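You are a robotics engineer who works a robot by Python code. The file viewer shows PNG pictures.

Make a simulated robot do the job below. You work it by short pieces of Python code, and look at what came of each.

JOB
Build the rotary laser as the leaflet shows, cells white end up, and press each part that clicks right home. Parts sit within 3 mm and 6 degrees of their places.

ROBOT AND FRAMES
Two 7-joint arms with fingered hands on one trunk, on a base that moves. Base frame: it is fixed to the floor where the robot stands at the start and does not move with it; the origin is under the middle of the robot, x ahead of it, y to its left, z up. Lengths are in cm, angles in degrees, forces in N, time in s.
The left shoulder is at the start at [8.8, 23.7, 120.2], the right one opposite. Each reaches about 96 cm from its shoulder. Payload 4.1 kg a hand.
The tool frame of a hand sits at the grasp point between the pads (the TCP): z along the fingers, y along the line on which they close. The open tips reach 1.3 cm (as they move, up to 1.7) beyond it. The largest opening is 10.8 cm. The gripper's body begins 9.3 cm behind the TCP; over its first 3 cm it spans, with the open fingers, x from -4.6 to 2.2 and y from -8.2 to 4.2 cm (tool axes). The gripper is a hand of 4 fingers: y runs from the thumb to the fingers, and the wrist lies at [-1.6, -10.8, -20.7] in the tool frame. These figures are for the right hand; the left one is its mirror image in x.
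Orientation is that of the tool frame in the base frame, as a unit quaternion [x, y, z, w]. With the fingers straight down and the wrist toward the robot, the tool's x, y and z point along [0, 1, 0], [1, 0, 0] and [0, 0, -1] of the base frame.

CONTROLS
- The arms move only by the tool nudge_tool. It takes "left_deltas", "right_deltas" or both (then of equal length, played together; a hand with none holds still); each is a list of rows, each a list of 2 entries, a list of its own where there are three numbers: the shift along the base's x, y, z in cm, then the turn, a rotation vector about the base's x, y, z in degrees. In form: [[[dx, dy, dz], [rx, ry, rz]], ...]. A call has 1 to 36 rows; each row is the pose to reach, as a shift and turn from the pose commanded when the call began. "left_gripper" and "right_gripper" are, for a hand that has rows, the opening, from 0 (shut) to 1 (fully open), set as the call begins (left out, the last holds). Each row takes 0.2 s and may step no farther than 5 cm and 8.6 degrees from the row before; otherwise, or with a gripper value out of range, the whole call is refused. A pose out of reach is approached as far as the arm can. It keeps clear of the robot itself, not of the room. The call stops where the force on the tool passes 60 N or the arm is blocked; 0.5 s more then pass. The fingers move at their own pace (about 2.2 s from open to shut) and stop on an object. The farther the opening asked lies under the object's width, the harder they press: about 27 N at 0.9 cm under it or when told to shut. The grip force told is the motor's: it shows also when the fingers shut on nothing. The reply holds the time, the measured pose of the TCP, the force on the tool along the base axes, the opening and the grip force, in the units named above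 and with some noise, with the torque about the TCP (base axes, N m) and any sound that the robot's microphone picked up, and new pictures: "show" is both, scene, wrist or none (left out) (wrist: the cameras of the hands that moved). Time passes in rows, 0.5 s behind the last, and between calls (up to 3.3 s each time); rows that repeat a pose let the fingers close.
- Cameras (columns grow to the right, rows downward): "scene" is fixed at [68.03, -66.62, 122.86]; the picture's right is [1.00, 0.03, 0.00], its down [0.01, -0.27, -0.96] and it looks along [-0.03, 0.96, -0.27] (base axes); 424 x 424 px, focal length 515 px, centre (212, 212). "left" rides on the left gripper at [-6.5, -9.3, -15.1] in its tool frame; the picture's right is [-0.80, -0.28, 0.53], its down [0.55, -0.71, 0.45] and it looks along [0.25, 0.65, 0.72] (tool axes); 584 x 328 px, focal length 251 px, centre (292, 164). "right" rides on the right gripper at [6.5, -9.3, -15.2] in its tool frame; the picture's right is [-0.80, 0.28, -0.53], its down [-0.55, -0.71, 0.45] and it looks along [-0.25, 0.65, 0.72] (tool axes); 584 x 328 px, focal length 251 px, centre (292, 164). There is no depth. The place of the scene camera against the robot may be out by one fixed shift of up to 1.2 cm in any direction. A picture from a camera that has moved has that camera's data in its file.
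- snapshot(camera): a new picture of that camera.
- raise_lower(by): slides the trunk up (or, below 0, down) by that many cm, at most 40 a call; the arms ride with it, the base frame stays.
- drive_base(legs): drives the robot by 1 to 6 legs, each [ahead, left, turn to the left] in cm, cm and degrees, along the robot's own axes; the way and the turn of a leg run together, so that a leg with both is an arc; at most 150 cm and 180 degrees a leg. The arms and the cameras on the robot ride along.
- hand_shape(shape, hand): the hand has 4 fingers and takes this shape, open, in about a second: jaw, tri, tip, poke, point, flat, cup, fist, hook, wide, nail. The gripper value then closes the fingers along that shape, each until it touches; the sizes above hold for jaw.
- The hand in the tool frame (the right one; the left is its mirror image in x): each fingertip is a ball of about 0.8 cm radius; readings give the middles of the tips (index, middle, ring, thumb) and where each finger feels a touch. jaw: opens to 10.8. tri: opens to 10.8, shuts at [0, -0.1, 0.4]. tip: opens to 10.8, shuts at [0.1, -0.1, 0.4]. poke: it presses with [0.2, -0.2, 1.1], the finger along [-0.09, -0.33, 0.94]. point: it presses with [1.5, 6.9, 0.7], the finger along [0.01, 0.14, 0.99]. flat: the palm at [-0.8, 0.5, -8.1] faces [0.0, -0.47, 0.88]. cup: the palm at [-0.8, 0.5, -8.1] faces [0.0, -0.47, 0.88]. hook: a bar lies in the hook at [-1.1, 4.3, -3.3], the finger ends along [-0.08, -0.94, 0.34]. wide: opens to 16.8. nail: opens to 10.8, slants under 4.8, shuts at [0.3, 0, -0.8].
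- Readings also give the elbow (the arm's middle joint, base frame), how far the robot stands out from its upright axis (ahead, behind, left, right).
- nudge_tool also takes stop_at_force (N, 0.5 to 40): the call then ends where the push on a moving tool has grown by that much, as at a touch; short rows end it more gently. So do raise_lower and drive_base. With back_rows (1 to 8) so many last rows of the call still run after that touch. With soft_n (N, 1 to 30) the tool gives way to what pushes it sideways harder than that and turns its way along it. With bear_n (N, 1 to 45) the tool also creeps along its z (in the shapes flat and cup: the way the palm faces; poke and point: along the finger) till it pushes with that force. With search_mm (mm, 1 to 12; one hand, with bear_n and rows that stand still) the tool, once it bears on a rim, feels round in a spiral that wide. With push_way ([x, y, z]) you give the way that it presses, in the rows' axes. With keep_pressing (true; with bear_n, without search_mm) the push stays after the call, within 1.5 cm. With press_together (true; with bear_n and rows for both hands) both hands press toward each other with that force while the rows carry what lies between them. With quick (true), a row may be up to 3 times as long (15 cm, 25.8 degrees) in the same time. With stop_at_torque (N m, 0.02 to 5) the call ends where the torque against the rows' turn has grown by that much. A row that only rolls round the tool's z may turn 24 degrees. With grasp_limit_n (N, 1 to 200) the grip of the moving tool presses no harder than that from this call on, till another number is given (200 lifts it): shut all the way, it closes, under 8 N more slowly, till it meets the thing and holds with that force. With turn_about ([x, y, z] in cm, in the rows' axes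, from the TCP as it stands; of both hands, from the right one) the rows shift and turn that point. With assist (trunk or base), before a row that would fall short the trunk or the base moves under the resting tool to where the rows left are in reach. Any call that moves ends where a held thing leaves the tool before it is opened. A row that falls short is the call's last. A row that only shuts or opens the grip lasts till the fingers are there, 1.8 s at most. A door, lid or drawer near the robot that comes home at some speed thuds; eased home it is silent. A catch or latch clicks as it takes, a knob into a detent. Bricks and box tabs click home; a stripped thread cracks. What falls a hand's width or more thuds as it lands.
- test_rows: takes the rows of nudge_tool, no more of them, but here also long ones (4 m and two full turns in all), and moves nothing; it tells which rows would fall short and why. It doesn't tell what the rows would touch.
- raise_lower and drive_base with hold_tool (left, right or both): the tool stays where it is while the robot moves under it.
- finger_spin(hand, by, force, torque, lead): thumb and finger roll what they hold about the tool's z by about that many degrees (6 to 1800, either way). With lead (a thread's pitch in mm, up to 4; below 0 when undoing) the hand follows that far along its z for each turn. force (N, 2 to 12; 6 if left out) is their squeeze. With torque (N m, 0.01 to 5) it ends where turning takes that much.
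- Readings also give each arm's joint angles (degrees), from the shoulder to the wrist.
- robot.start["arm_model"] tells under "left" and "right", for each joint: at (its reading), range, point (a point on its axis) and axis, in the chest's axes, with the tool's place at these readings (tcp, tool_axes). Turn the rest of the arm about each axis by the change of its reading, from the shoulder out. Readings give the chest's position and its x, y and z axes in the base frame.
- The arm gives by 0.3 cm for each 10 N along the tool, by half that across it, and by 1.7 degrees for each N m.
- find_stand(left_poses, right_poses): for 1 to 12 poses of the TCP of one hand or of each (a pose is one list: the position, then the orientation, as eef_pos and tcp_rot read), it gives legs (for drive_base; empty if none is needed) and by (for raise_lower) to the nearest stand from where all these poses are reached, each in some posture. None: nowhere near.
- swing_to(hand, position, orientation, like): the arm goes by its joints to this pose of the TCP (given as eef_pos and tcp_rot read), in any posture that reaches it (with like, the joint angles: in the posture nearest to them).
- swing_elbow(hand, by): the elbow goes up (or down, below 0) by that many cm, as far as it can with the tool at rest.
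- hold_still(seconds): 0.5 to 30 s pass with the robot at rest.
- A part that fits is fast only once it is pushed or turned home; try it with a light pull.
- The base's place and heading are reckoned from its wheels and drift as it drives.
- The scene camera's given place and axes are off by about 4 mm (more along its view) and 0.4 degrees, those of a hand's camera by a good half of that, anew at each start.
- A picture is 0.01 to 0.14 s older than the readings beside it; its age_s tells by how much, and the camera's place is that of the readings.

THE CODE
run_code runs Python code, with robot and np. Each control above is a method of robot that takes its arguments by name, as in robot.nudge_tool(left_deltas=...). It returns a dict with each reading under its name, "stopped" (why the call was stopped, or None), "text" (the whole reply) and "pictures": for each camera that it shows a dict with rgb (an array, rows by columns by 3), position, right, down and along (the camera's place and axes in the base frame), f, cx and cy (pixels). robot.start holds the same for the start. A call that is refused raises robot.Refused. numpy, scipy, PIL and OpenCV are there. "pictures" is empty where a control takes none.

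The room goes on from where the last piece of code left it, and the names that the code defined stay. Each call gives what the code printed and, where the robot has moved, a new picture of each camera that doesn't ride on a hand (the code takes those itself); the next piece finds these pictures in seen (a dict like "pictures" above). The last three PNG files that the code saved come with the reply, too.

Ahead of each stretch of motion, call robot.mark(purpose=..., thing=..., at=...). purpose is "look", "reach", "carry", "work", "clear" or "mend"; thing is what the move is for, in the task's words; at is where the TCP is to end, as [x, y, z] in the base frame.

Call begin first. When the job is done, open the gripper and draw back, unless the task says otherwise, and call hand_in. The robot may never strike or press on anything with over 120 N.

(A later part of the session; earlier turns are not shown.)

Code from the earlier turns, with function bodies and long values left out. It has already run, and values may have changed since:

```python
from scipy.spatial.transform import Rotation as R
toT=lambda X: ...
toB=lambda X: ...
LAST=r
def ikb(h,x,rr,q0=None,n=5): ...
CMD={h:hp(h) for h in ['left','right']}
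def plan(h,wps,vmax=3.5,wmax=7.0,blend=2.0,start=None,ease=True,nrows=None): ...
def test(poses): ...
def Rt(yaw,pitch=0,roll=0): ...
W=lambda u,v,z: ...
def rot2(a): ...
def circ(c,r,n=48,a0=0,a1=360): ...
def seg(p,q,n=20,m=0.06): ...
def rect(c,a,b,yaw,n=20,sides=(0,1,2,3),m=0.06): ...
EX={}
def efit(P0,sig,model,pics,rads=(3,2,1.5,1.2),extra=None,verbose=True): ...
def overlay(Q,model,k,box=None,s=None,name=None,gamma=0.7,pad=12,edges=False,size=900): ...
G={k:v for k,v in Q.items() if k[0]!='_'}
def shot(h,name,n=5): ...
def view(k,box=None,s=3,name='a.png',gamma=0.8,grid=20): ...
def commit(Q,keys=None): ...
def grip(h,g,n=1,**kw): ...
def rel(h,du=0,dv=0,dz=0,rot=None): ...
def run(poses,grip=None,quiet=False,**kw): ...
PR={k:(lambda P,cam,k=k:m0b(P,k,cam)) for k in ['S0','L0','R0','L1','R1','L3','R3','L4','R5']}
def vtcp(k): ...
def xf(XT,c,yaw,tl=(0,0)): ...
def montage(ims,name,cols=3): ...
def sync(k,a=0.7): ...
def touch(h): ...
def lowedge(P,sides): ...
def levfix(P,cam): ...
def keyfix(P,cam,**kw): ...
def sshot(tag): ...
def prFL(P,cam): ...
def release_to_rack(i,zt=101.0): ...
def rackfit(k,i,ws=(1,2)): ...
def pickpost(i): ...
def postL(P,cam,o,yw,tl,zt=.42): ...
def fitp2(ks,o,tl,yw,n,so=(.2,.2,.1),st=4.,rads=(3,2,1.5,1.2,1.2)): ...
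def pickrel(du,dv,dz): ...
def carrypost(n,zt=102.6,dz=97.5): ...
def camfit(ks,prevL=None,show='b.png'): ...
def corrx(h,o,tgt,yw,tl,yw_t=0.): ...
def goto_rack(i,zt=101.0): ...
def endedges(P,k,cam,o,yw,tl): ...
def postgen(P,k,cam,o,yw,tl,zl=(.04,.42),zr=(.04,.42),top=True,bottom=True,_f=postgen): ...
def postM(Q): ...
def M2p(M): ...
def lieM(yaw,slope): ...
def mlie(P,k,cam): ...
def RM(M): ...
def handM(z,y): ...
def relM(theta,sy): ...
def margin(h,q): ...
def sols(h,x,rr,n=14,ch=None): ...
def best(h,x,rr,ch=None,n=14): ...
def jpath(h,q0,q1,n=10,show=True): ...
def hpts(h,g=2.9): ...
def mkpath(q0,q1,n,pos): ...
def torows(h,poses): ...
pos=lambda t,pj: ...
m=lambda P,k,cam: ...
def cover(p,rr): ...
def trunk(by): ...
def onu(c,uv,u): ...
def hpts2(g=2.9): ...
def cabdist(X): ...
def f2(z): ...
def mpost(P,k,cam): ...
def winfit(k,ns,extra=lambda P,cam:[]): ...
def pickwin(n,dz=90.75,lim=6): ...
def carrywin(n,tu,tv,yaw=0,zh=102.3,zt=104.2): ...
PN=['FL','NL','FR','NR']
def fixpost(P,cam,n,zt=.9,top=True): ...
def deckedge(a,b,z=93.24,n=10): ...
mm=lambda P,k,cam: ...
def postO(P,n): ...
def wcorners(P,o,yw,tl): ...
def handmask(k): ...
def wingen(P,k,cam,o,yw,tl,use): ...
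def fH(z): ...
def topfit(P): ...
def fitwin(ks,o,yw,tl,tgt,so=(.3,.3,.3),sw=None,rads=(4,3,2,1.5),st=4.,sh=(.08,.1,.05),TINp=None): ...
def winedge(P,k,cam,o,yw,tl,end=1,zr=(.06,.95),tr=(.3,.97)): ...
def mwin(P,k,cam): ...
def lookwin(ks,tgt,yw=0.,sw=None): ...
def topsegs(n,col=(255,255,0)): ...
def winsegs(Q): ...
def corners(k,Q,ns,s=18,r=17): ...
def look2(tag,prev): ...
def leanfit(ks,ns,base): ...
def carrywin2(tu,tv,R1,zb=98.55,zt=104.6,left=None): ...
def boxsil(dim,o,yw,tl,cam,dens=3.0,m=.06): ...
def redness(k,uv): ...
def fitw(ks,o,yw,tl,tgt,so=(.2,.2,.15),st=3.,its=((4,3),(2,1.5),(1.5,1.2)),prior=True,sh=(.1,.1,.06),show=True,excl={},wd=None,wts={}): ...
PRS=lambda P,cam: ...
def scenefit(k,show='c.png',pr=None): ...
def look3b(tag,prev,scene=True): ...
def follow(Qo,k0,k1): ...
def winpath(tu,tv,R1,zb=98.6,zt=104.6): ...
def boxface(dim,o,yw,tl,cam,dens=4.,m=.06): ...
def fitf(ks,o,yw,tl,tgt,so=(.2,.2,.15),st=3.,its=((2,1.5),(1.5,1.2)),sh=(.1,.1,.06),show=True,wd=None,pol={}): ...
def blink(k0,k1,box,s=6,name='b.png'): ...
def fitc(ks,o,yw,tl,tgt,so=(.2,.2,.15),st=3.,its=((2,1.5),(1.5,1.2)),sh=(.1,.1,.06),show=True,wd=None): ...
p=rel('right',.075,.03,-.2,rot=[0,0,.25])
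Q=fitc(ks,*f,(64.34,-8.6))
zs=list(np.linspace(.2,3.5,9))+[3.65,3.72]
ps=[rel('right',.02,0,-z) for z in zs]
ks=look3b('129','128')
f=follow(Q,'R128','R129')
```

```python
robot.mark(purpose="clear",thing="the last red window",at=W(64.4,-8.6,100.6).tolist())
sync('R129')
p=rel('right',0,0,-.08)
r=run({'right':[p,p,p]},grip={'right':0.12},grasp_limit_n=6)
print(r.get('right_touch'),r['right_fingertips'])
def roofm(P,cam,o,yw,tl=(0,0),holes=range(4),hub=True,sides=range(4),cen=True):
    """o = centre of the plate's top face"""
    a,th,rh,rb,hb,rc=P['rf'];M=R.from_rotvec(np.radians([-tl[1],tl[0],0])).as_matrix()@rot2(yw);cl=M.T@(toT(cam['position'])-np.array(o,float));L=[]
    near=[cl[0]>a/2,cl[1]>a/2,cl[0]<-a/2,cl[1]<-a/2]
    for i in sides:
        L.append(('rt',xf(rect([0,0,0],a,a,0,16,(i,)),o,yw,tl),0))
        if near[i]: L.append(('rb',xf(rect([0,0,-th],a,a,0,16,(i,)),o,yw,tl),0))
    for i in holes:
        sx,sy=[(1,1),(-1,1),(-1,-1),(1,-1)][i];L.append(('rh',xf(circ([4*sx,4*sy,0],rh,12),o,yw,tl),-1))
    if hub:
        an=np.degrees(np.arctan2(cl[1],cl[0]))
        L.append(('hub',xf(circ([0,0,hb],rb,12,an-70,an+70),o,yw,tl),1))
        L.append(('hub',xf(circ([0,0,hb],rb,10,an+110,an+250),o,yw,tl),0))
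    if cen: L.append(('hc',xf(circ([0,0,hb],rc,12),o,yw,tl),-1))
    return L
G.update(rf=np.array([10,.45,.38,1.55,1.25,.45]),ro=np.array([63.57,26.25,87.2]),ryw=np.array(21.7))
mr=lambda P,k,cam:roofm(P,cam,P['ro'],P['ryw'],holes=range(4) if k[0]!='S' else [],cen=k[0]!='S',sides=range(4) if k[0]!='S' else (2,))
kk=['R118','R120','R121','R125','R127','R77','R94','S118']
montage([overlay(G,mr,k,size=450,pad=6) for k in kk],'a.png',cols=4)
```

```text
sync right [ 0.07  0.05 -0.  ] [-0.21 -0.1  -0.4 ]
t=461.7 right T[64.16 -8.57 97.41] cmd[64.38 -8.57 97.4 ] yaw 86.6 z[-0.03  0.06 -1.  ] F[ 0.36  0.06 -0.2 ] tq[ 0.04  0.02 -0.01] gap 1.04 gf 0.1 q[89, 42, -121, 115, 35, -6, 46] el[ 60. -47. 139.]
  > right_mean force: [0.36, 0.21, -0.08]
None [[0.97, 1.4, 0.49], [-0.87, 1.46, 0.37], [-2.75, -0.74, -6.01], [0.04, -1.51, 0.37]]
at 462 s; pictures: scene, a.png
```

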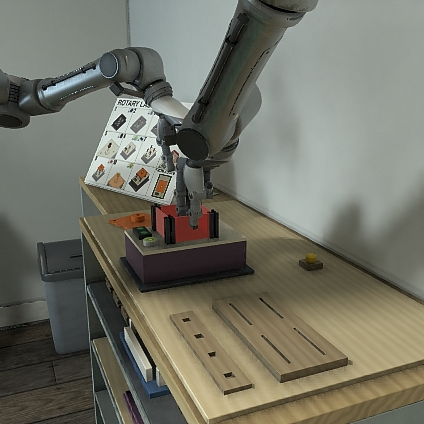

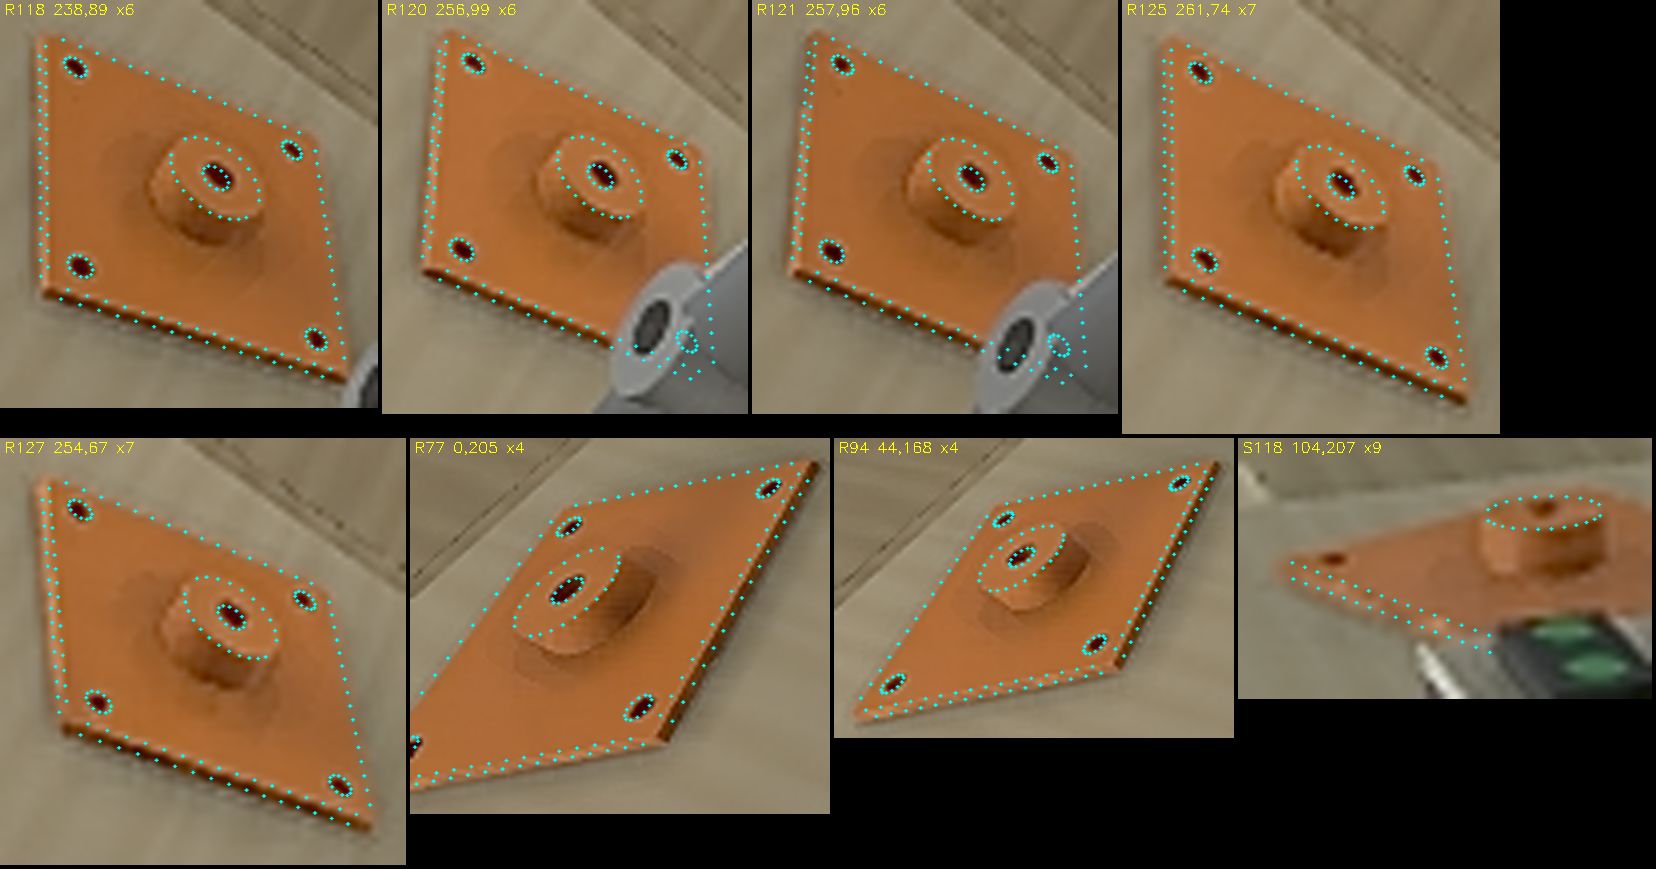

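```python
kk=['R118','R125','R127','R77','R94','L3','S118']
P0={**G,**{'ex'+k:EX.get(k,np.zeros(6)).copy() for k in kk}}
Q=efit(P0,{'ro':[.2,.2,.1],'ryw':2.,'rf':[.1,.1,.05,.1,.1,.05],**{'ex'+k:[.04]*3+[.06]*3 if k not in('L3',) else [.2]*6 for k in kk if k[0]!='S'}},mr,kk,rads=(2.5,2,1.5,1.2),extra=lambda P:[(P['ro'][2]-P['rf'][1]-86.72)/.03])
commit(Q,['ro','ryw','rf']);montage([overlay(Q,mr,k,size=450,pad=6) for k in kk],'a.png',cols=4)
```

```text
edges 1059 median |res| px 0.08
   ro [63.61 26.21 87.18] +- [0.03 0.05 0.03]
   ryw 21.97 +- 0.1
   rf [10.15  0.48  0.31  1.58  1.41  0.47] +- [0.02 0.02 0.01 0.01 0.01 0.01]
   exR118 [ 0.01 -0.03 -0.04 -0.04  0.01  0.05] +- [0.03 0.03 0.04 0.04 0.04 0.06]
   exR125 [ 0.03 -0.05  0.   -0.07  0.01  0.09] +- [0.03 0.03 0.04 0.04 0.04 0.06]
   exR127 [-0.04 -0.03 -0.   -0.05  0.03  0.2 ] +- [0.03 0.03 0.04 0.04 0.04 0.06]
   exR77 [ 0.06  0.07  0.04 -0.04  0.02 -0.02] +- [0.03 0.03 0.04 0.05 0.04 0.05]
   exR94 [ 0.06  0.03 -0.07 -0.07  0.11  0.04] +- [0.03 0.03 0.04 0.05 0.04 0.05]
   exL3 [ 0.02 -0.12  0.14  0.11  0.03  0.02] +- [0.1  0.1  0.08 0.15 0.16 0.14]
at 462 s; pictures: a.png
```

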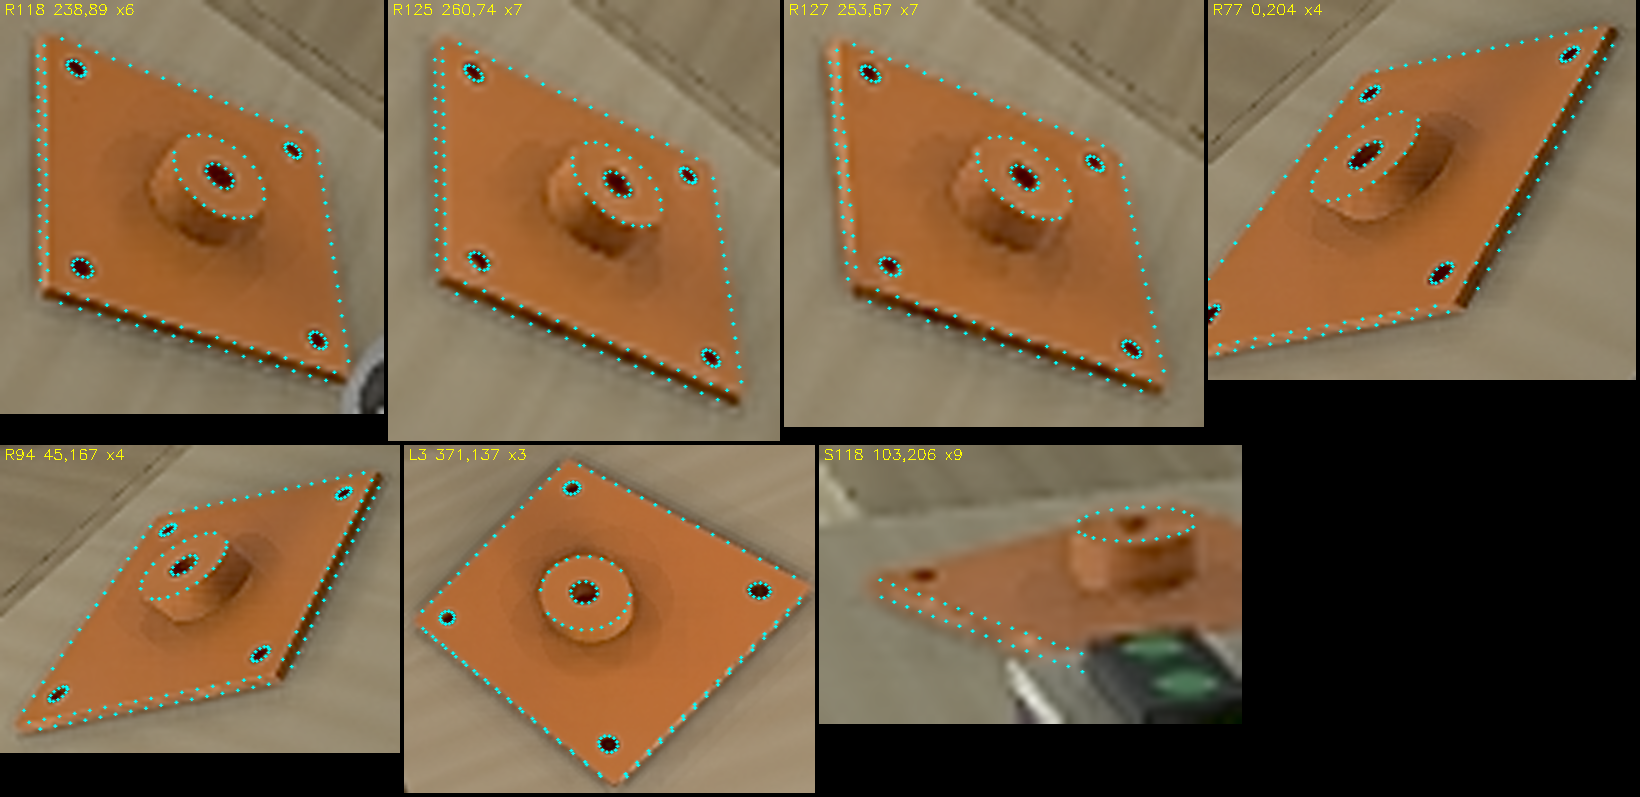

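```python
sync('L129')
RY=-23.0
ro=G['ro'];tl_=toT(W(ro[0],ro[1],0)-Rt(RY).apply([0,-0.05,0]))
robot.mark(purpose="reach",thing="the orange roof",at=W(tl_[0],tl_[1],88.8).tolist())
pr=plan('right',[(*rel('right',0,0,3.3),1.5),(W(70,-11.5,101.8),Rt(86),3),(W(78,-15,101),Rt(85),3)],blend=1.6)
pl=plan('left',[(W(66,22,99),Rt(-33)),(W(tl_[0],tl_[1],94.5),Rt(RY)),(W(tl_[0],tl_[1],91.0),Rt(RY),1.8)],vmax=3.2,wmax=6,blend=2)
print(len(pr),len(pl));t=test({'right':pr,'left':pl})
for yw in (45,60,75,90):
    q,e,el=ikb('right',W(86,-13.58,88.7),Rt(yw));print(yw,q.round(),e,toT(el).round())
q,e,el=ikb('left',W(64.3,-4.6,100),Rt(-45));print(q.round(),e,toT(el).round())
```

```text
sync left [-0.24  0.09  0.11] [-0.26 -0.07 -0.25]
9 10
10 rows: every row is in reach
left fingertips at the last pose, as now bent (base frame): [[49.6, 49.0, 90.6], [49.7, 50.9, 90.6], [46.5, 52.5, 97.0], [45.0, 49.9, 90.7]]
right fingertips at the last pose, as now bent (base frame): [[75.8, 19.0, 100.5], [77.6, 19.6, 100.6], [80.1, 18.1, 107.0], [77.7, 16.6, 100.6]]
45 [  77.   31. -113.   78.   46.  -15.   58.] 0.00018396513160398573 [ 60. -43. 129.]
60 [  86.   25. -133.   72.   52.    8.   56.] 0.0006493311569435545 [ 62. -38. 133.]
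75 [  87.   20. -145.   61.   44.   28.   60.] 0.0008136313346523079 [ 62. -35. 133.]
90 [  83.   17. -145.   44.   28.   45.   64.] 0.0015255889118689567 [ 61. -34. 129.]
[ 26.  31. -45. 132.  30. -85.  26.] 0.00016200293052058887 [ 42.  30. 106.]
at 462 s; pictures: scene
```

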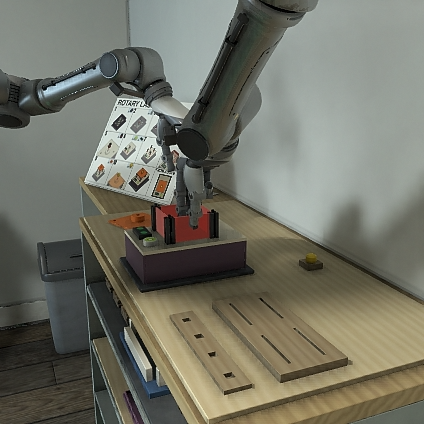

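```python
r=run({'right':pr,'left':pl},grip={'left':0.43})
shot('left','L130');shot('right','R130');sshot('130')
view('L130',(0,0,584,328),s=3,name='a.png');view('R130',(0,0,584,328),s=3,name='b.png');view('S130',(90,160,260,300),s=7,name='c.png');print(LAST['left_fingertips'])
```

```text
t=464.2 right T[ 77.91 -15.04 101.07] cmd[ 78. -15. 101.] yaw 85.3 z[-0.01 -0.01 -1.  ] F[ 0.18 -0.08 -0.3 ] tq[ 0.01 -0.    0.02] gap 1.04 gf 0.0 q[106, 34, -144, 93, 40, 23, 53] el[ 60. -40. 147.]
t=464.2 left T[63.42 26.17 91.05] cmd[63.66 26.19 91.  ] yaw -22.9 z[-0.  0. -1.] F[0.58 0.07 0.1 ] tq[-0.   -0.01 -0.02] gap 4.47 gf 0.1 q[-6, 53, -17, 124, 38, -58, 15] el[ 22.  44. 110.]
[[-0.91, 3.11, 0.33], [1.0, 3.05, 0.4], [2.71, -0.87, -6.01], [0.31, -3.12, 0.17]]
at 464 s; pictures: scene, a.png, b.png, c.png
```

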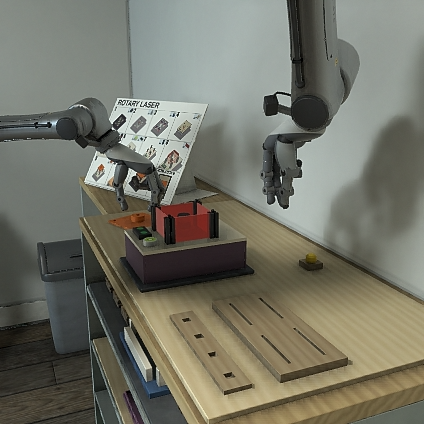

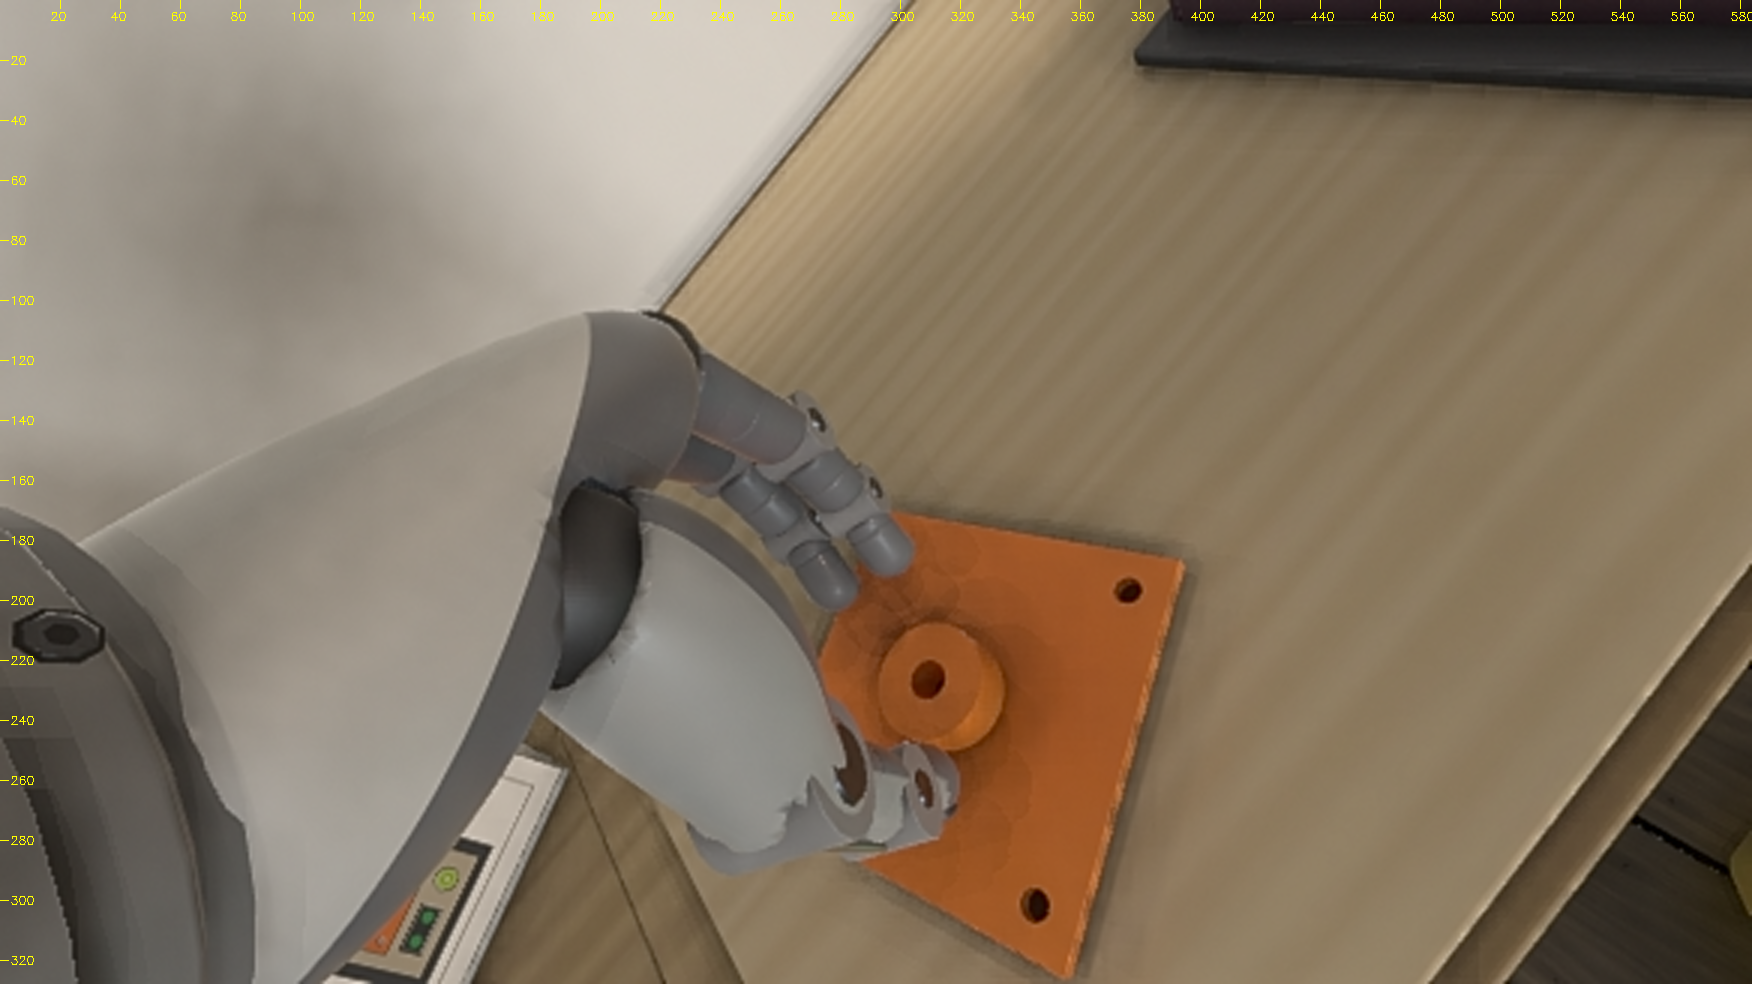

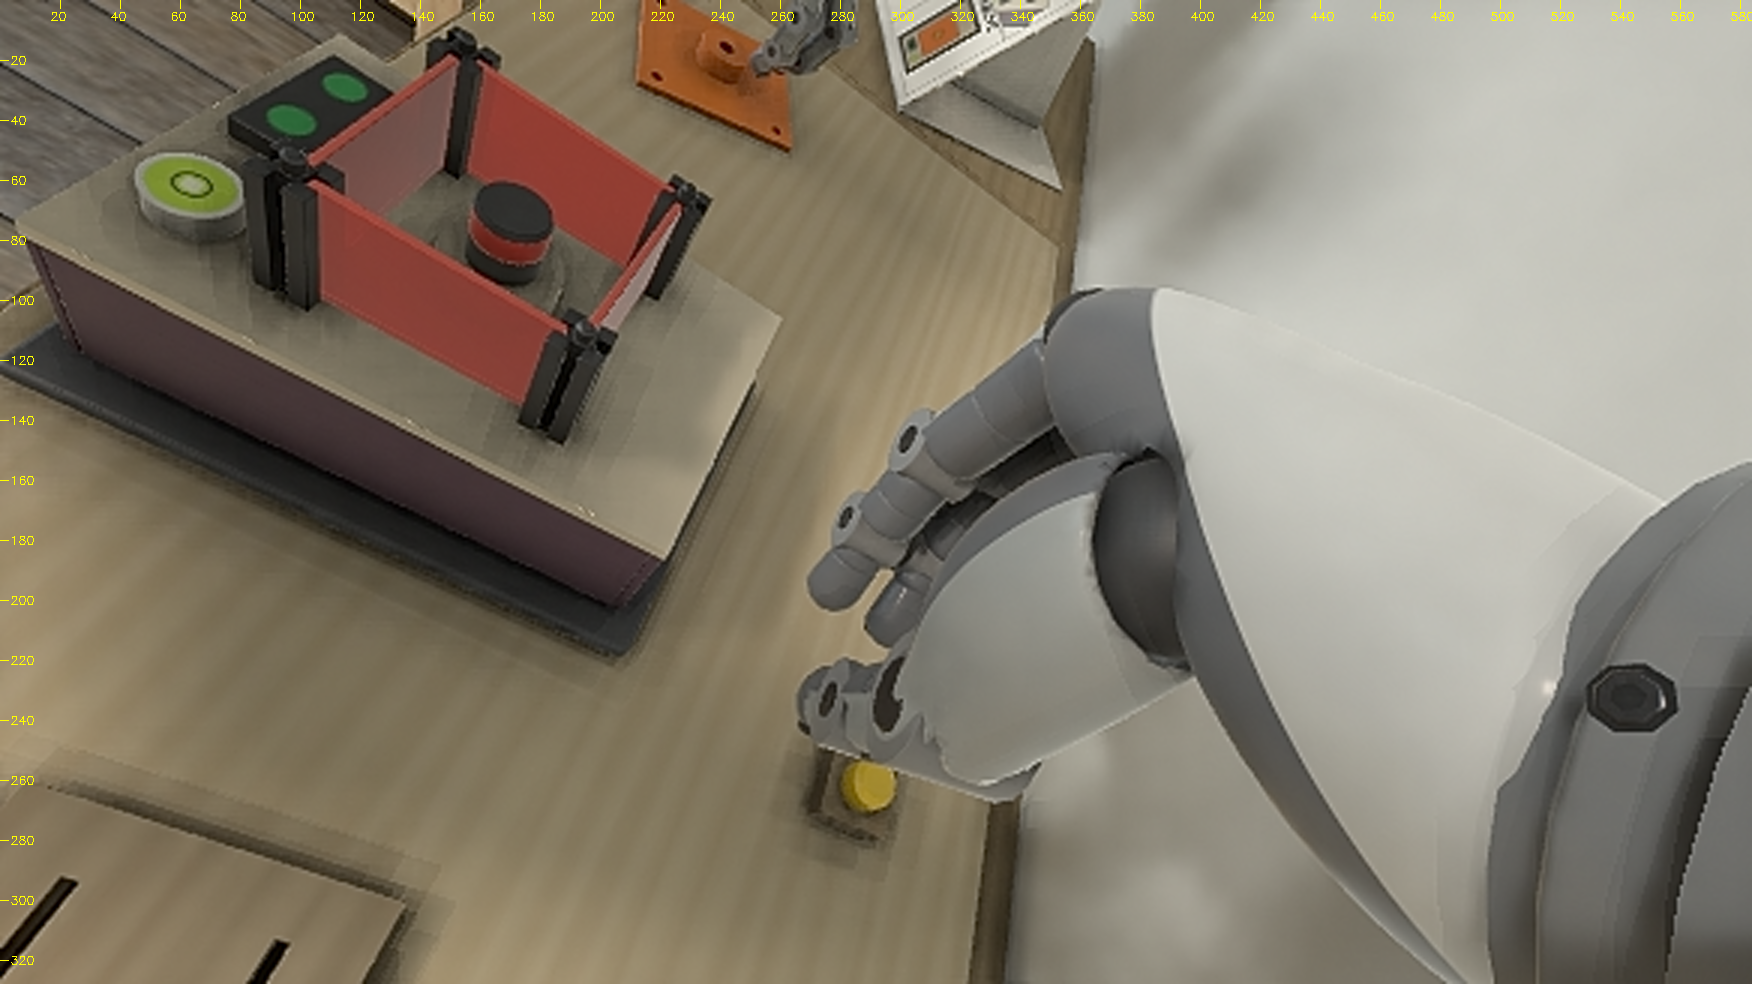

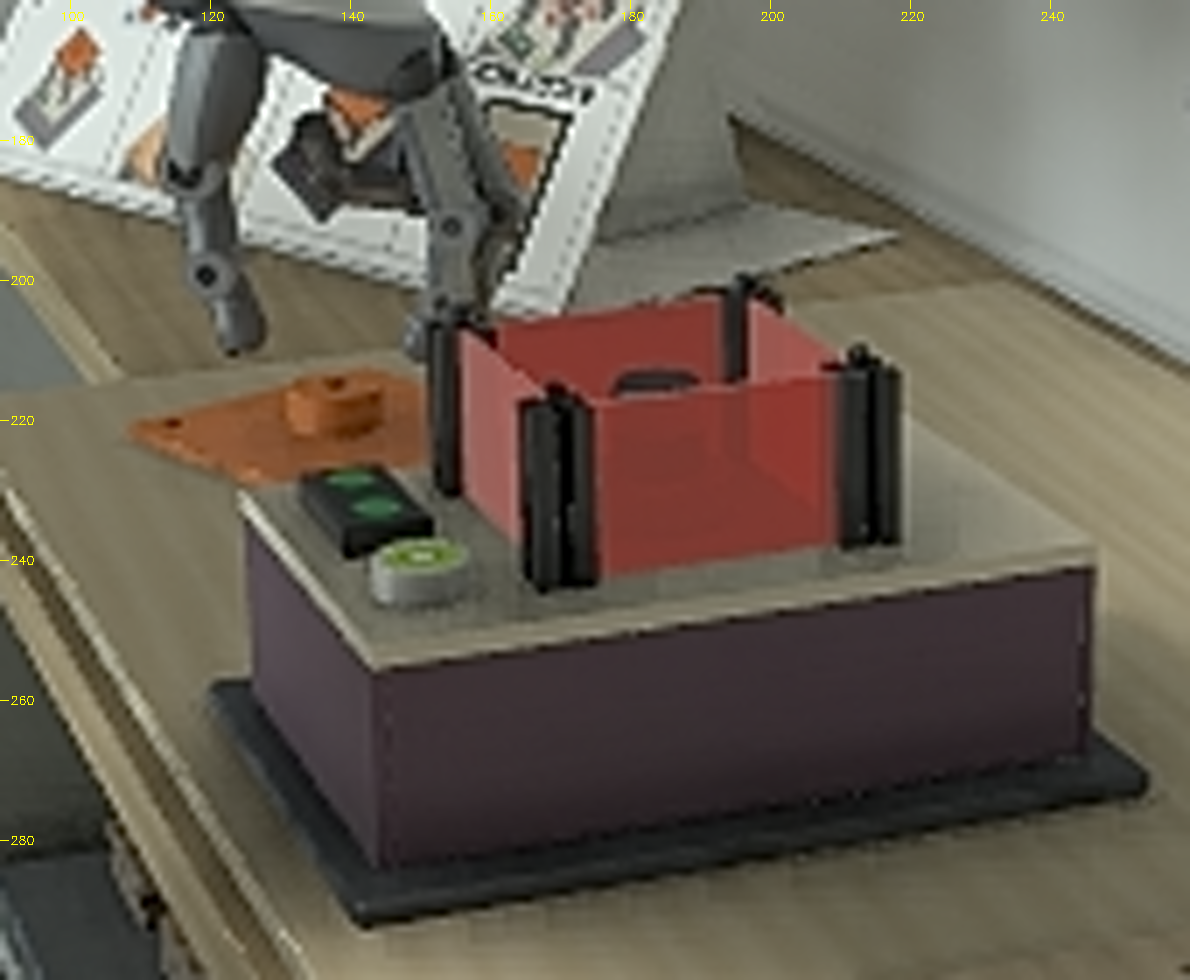

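```python
def roofL(P,cam,o,yw,tl=(0,0)):
    a,th,rh,rb,hb,rc=P['rf'];h=a/2
    L=roofm(P,cam,o,yw,tl,holes=(1,2),hub=False,sides=(2,))
    L+=[('rt',xf(seg([-h,-h,0],[2.5,-h,0],14),o,yw,tl),0),('rt',xf(seg([-.5,h,0],[-h,h,0],9),o,yw,tl),0)]
    return L
PR['L130']=lambda P,cam:roofL(P,cam,P['ro'],P['ryw'])
PR['R130']=lambda P,cam:sum([fixpost(P,cam,n) for n in ['NR','FR','FL']],[])+levfix(P,cam)+lowedge(P,(3,))+[deckedge((73.84,-10.9),(73.84,1.7),n=14),deckedge((73.6,1.9),(70.5,1.9),n=5)]+keyfix(P,cam)
camfit(['L130','R130'])
G.update(pin=np.array([.3,98.35]))
mp=lambda P,k,cam:[('pin',circ([*postO(P,n)[:2],P['pin'][1]],P['pin'][0],10),0) for n in PN]
montage([overlay(G,lambda P,k,cam,n=n:[('pin',circ([*postO(P,n)[:2],P['pin'][1]],P['pin'][0],10),0)],k,size=350,pad=10,gamma=.5) for k in ['R130','L128','S130'] for n in PN],'a.png',cols=4)
```

```text
edges 329 median |res| px 0.15
   exL130 [-0.04 -0.17  0.13  0.1  -0.04 -0.02] +- [0.04 0.04 0.03 0.11 0.11 0.1 ]
   exR130 [-0.04 -0.01  0.06 -0.11  0.03  0.11] +- [0.04 0.04 0.03 0.08 0.08 0.06]
L130 vTCP [63.65 26.11 91.02] [  0.07  -0.13 -22.88]
R130 vTCP [ 78.11 -15.07 101.04] [-0.04  0.47 85.15]
at 464 s; pictures: b.png, a.png
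```

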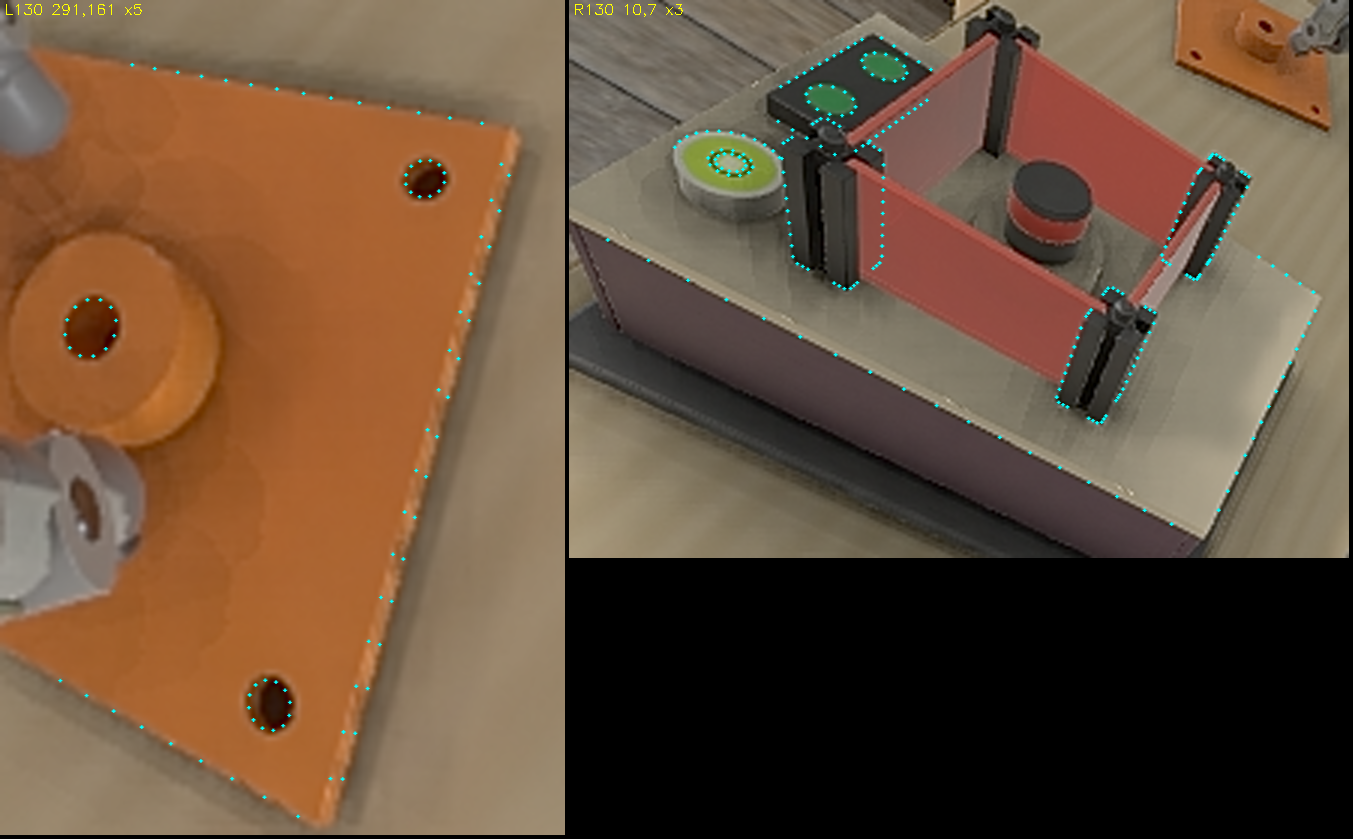

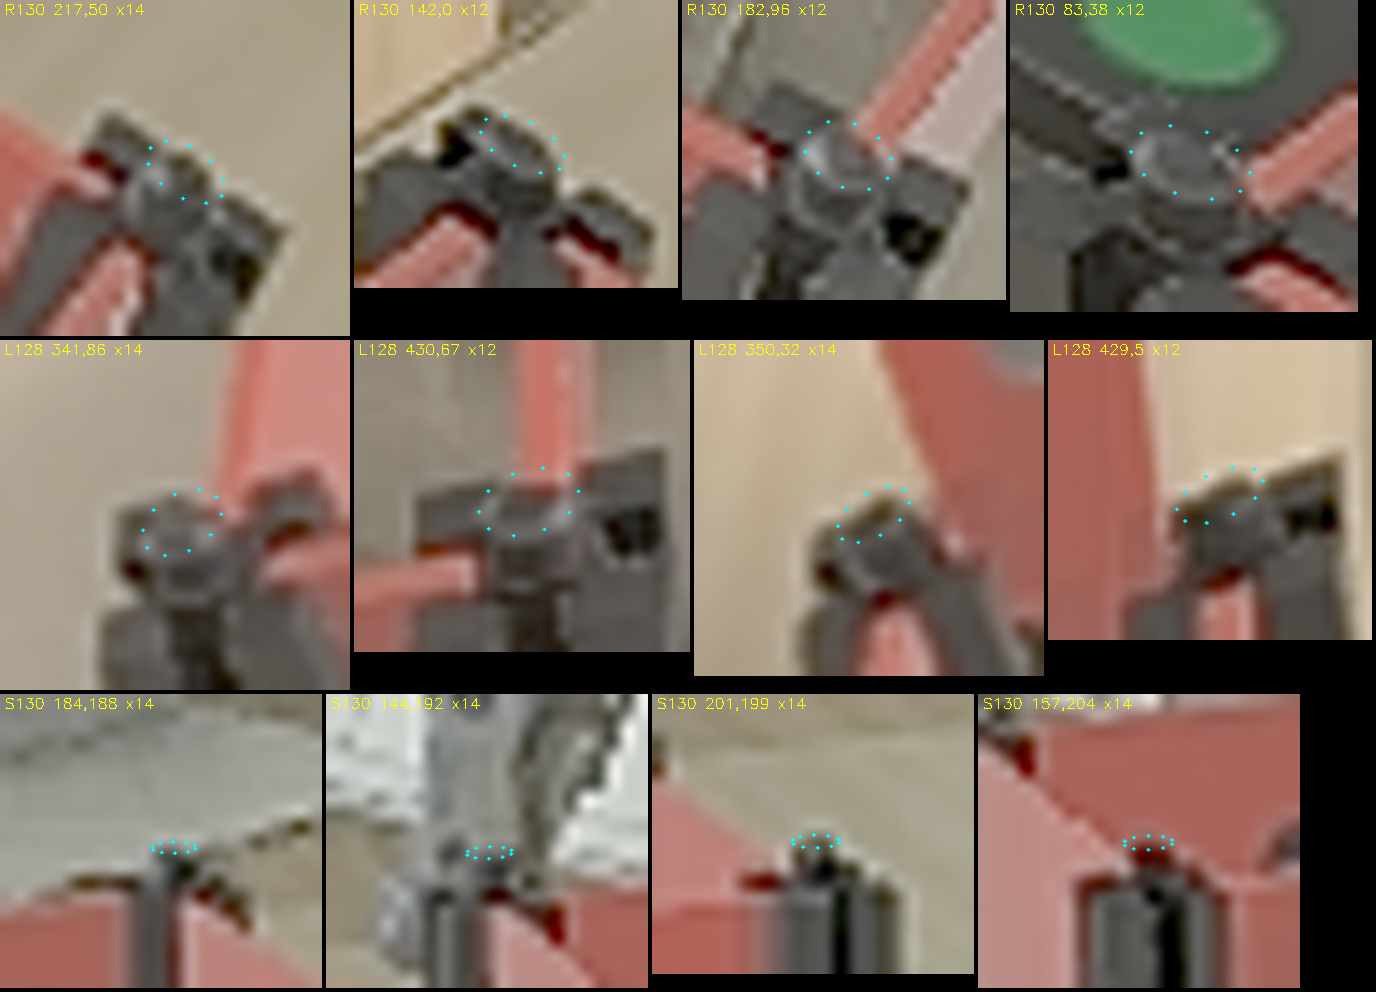

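```python
sync('L130')
r=run({'left':plan('left',[(W(tl_[0],tl_[1],89.3),Rt(RY),1.0),(W(tl_[0],tl_[1],88.75),Rt(RY),.3)],blend=1)},stop_at_force=3)
r=grip('left',0.0,n=4,grasp_limit_n=8);print(r['left_fingertips']);touch('left')
shot('left','L131');PR['L131']=PR['L130']
view('L131',(230,130,430,328),s=5,name='a.png')
```

```text
sync left [-0.01 -0.08  0.02] [ 0.04 -0.14  0.12]
t=465.6 left T[63.73 26.29 88.77] cmd[63.66 26.19 88.75] yaw -22.9 z[-0.  0. -1.] F[ 0.07  0.41 -0.2 ] tq[ 0.01 -0.01  0.  ] gap 4.47 gf 0.0 q[-6, 51, -18, 122, 37, -56, 13] el[ 22.  43. 109.]
t=467.5 left T[63.73 26.28 88.8 ] cmd[63.66 26.19 88.75] yaw -22.9 z[-0.  0. -1.] F[-0.57 -0.29 -0.1 ] tq[ 0.02  0.01 -0.03] gap 2.11 gf 5.7 q[-6, 51, -18, 122, 37, -56, 13] el[ 22.  43. 109.]
  > left_mean force: [0.0, 0.23, 0.48]
  > left_touch: [[-0.85, 1.29, 0.52], [0.64, 1.27, 0.43], -, [-0.11, -1.5, 0.33]]
[[-1.01, 1.79, 0.55], [1.02, 1.84, 0.42], [2.76, -0.84, -6.68], [0.07, -2.17, 0.33]]
left touch (array([-0.12, -0.01]), np.float64(1.489920189587574)) [[-1.01, 1.79, 0.55], [1.02, 1.84, 0.42], [2.76, -0.84, -6.68], [0.07, -2.17, 0.33]]
at 467 s; pictures: scene, a.png
```

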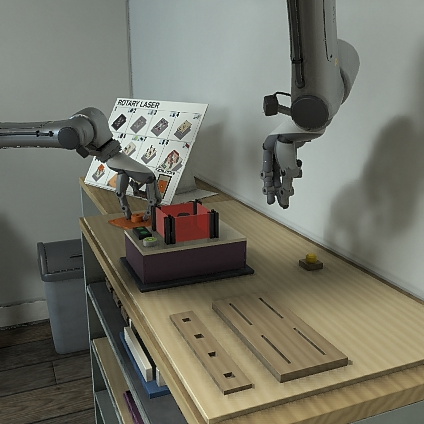

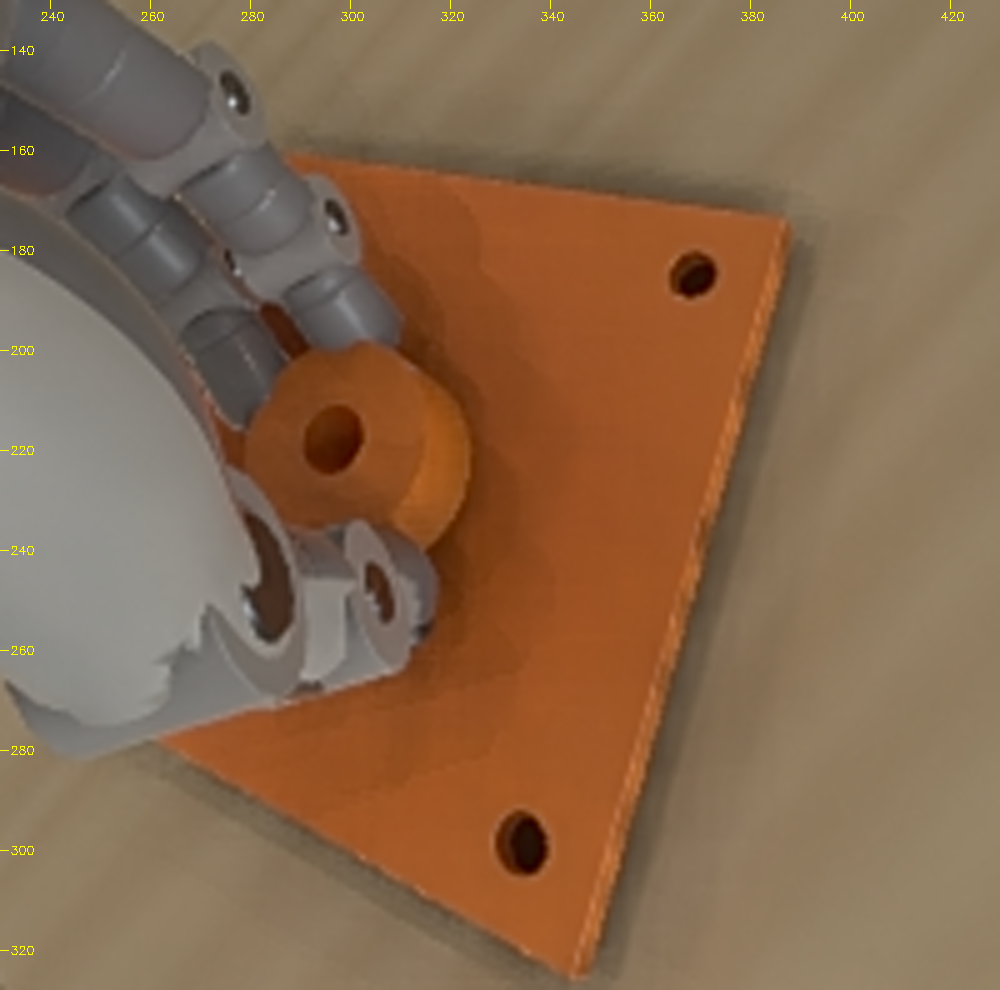

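```python
def roofL(P,cam,o,yw,tl=(0,0)):
    a,th,rh,rb,hb,rc=P['rf'];h=a/2
    L=roofm(P,cam,o,yw,tl,holes=(1,2),hub=False,sides=(2,))
    L+=[('rt',xf(seg([-h,-h,0],[2.5,-h,0],14),o,yw,tl),0),('rt',xf(seg([-.3,h,0],[-h,h,0],9),o,yw,tl),0)]
    return L
G['rf'][2]=.34
EX['L131']=EX['L130'].copy()
mm=lambda P,k,cam:roofL(P,cam,P['o'],P['yw'],P['tl'])
Q=efit({**G,'o':G['ro'].copy(),'yw':float(G['ryw']),'tl':np.zeros(2),'exL131':EX['L130'].copy()},{'o':[.3,.3,.2],'yw':3.,'tl':[.5,.5]},mm,['L131'],rads=(4,3,2,1.5,1.2))
overlay(Q,mm,'L131',name='a.png')
x,rr=vtcp('L131');RINH=rr.inv().apply(toB(Q['o'])-x);dy=float(Q['yw'])-(RY+toT(np.degrees((rr*Rt(RY).inv()).as_rotvec()))[2]);print(RINH,dy)
R1=Rt(-dy);e=W(64.34,-4.6,98.75+.49)-R1.apply(RINH);print(toT(e))
c,cr=CMD['left'];u,v,z=toT(c);E=toT(e)
wp=[(W(u,v,90.3),cr,.8),(W(u,v-1,95),cr,2.6),(W(64,15,102.6),Rt(-36),3.2),(W(E[0],E[1]+1,102.6),R1,3.4),(e,R1,1.0)]
ps=plan('left',wp,wmax=6,blend=2);t=test({'left':ps});print([toT(p[0]).round(1).tolist() for p in ps])
```

```text
edges 91 median |res| px 0.15
   o [63.66 26.13 87.27] +- [0.01 0.01 0.04]
   yw 22.36 +- 0.18
   tl [-0.04  0.03] +- [0.4  0.41]
[-0.05 -0.06  1.7 ] 45.27769158719525
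[ 64.42  -4.61 100.94]
18 rows: every row is in reach
left fingertips at the last pose, as now bent (base frame): [[61.9, 20.5, 100.4], [62.6, 22.3, 100.5], [60.8, 24.9, 107.5], [58.6, 22.9, 100.5]]
[[63.7, 26.2, 88.9], [63.7, 26.2, 89.5], [63.7, 26.1, 90.6], [63.7, 25.7, 92.5], [63.7, 24.7, 94.8], [63.7, 22.8, 96.8], [63.8, 20.3, 98.6], [63.9, 17.9, 100.4], [64.0, 15.3, 101.9], [64.1, 12.3, 102.6], [64.1, 9.1, 102.6], [64.2, 5.9, 102.6], [64.3, 2.6, 102.6], [64.3, -0.6, 102.6], [64.4, -3.0, 102.3], [64.4, -4.1, 101.7], [64.4, -4.5, 101.2], [64.4, -4.6, 100.9]]
at 467 s; pictures: scene, a.png
```

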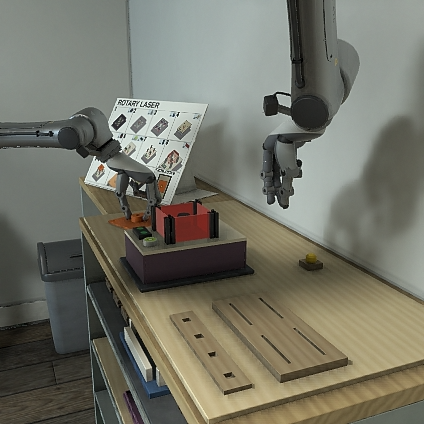

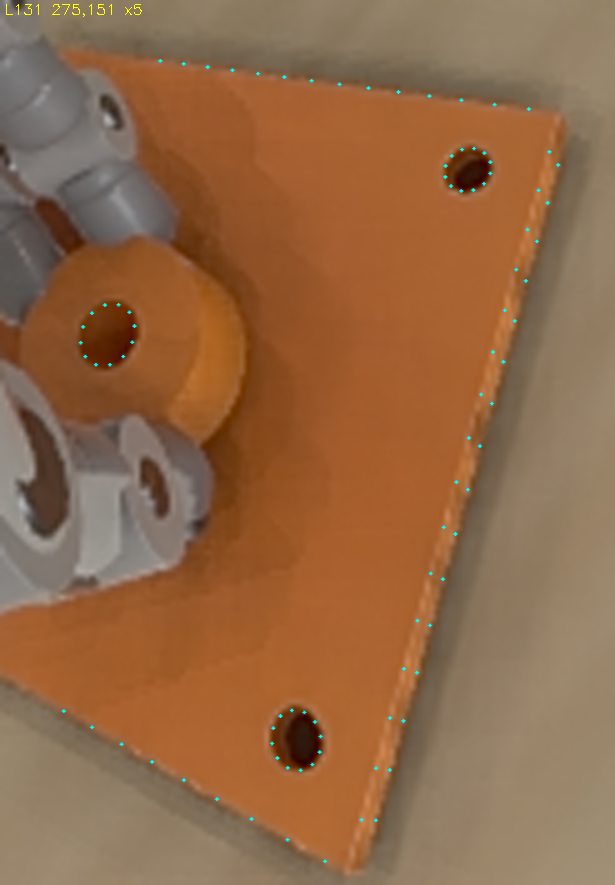

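```python
robot.mark(purpose="carry",thing="the orange roof",at=W(E[0],E[1],100.0).tolist())
wp[-1]=(e+[0,0,.25],R1,1.0);ps=plan('left',wp,wmax=6,blend=2)
r=run({'left':ps})
shot('left','L132');shot('right','R132');sshot('132')
view('L132',(220,80,584,328),s=4,name='a.png');view('R132',(0,0,330,230),s=5,name='b.png');view('S132',(110,160,260,270),s=8,name='c.png');print(LAST['left_fingertips'])
```

```text
t=471.8 left T[ 64.35  -4.33 101.14] cmd[ 64.42  -4.61 101.19] yaw -45.0 z[-0. -0. -1.] F[ 0.24 -0.44 -1.5 ] tq[ 0.01 -0.    0.06] gap 2.18 gf 7.9 q[28, 33, -45, 134, 32, -85, 28] el[ 42.  31. 106.]
  > left_touch: [[-0.84, 1.32, 0.44], [0.58, 1.16, 0.49], -, [-0.13, -1.62, 0.29]]
[[-1.01, 1.79, 0.55], [1.02, 1.84, 0.42], [2.71, -0.39, -7.1], [0.09, -2.08, 0.24]]
at 472 s; pictures: scene, a.png, b.png, c.png
```

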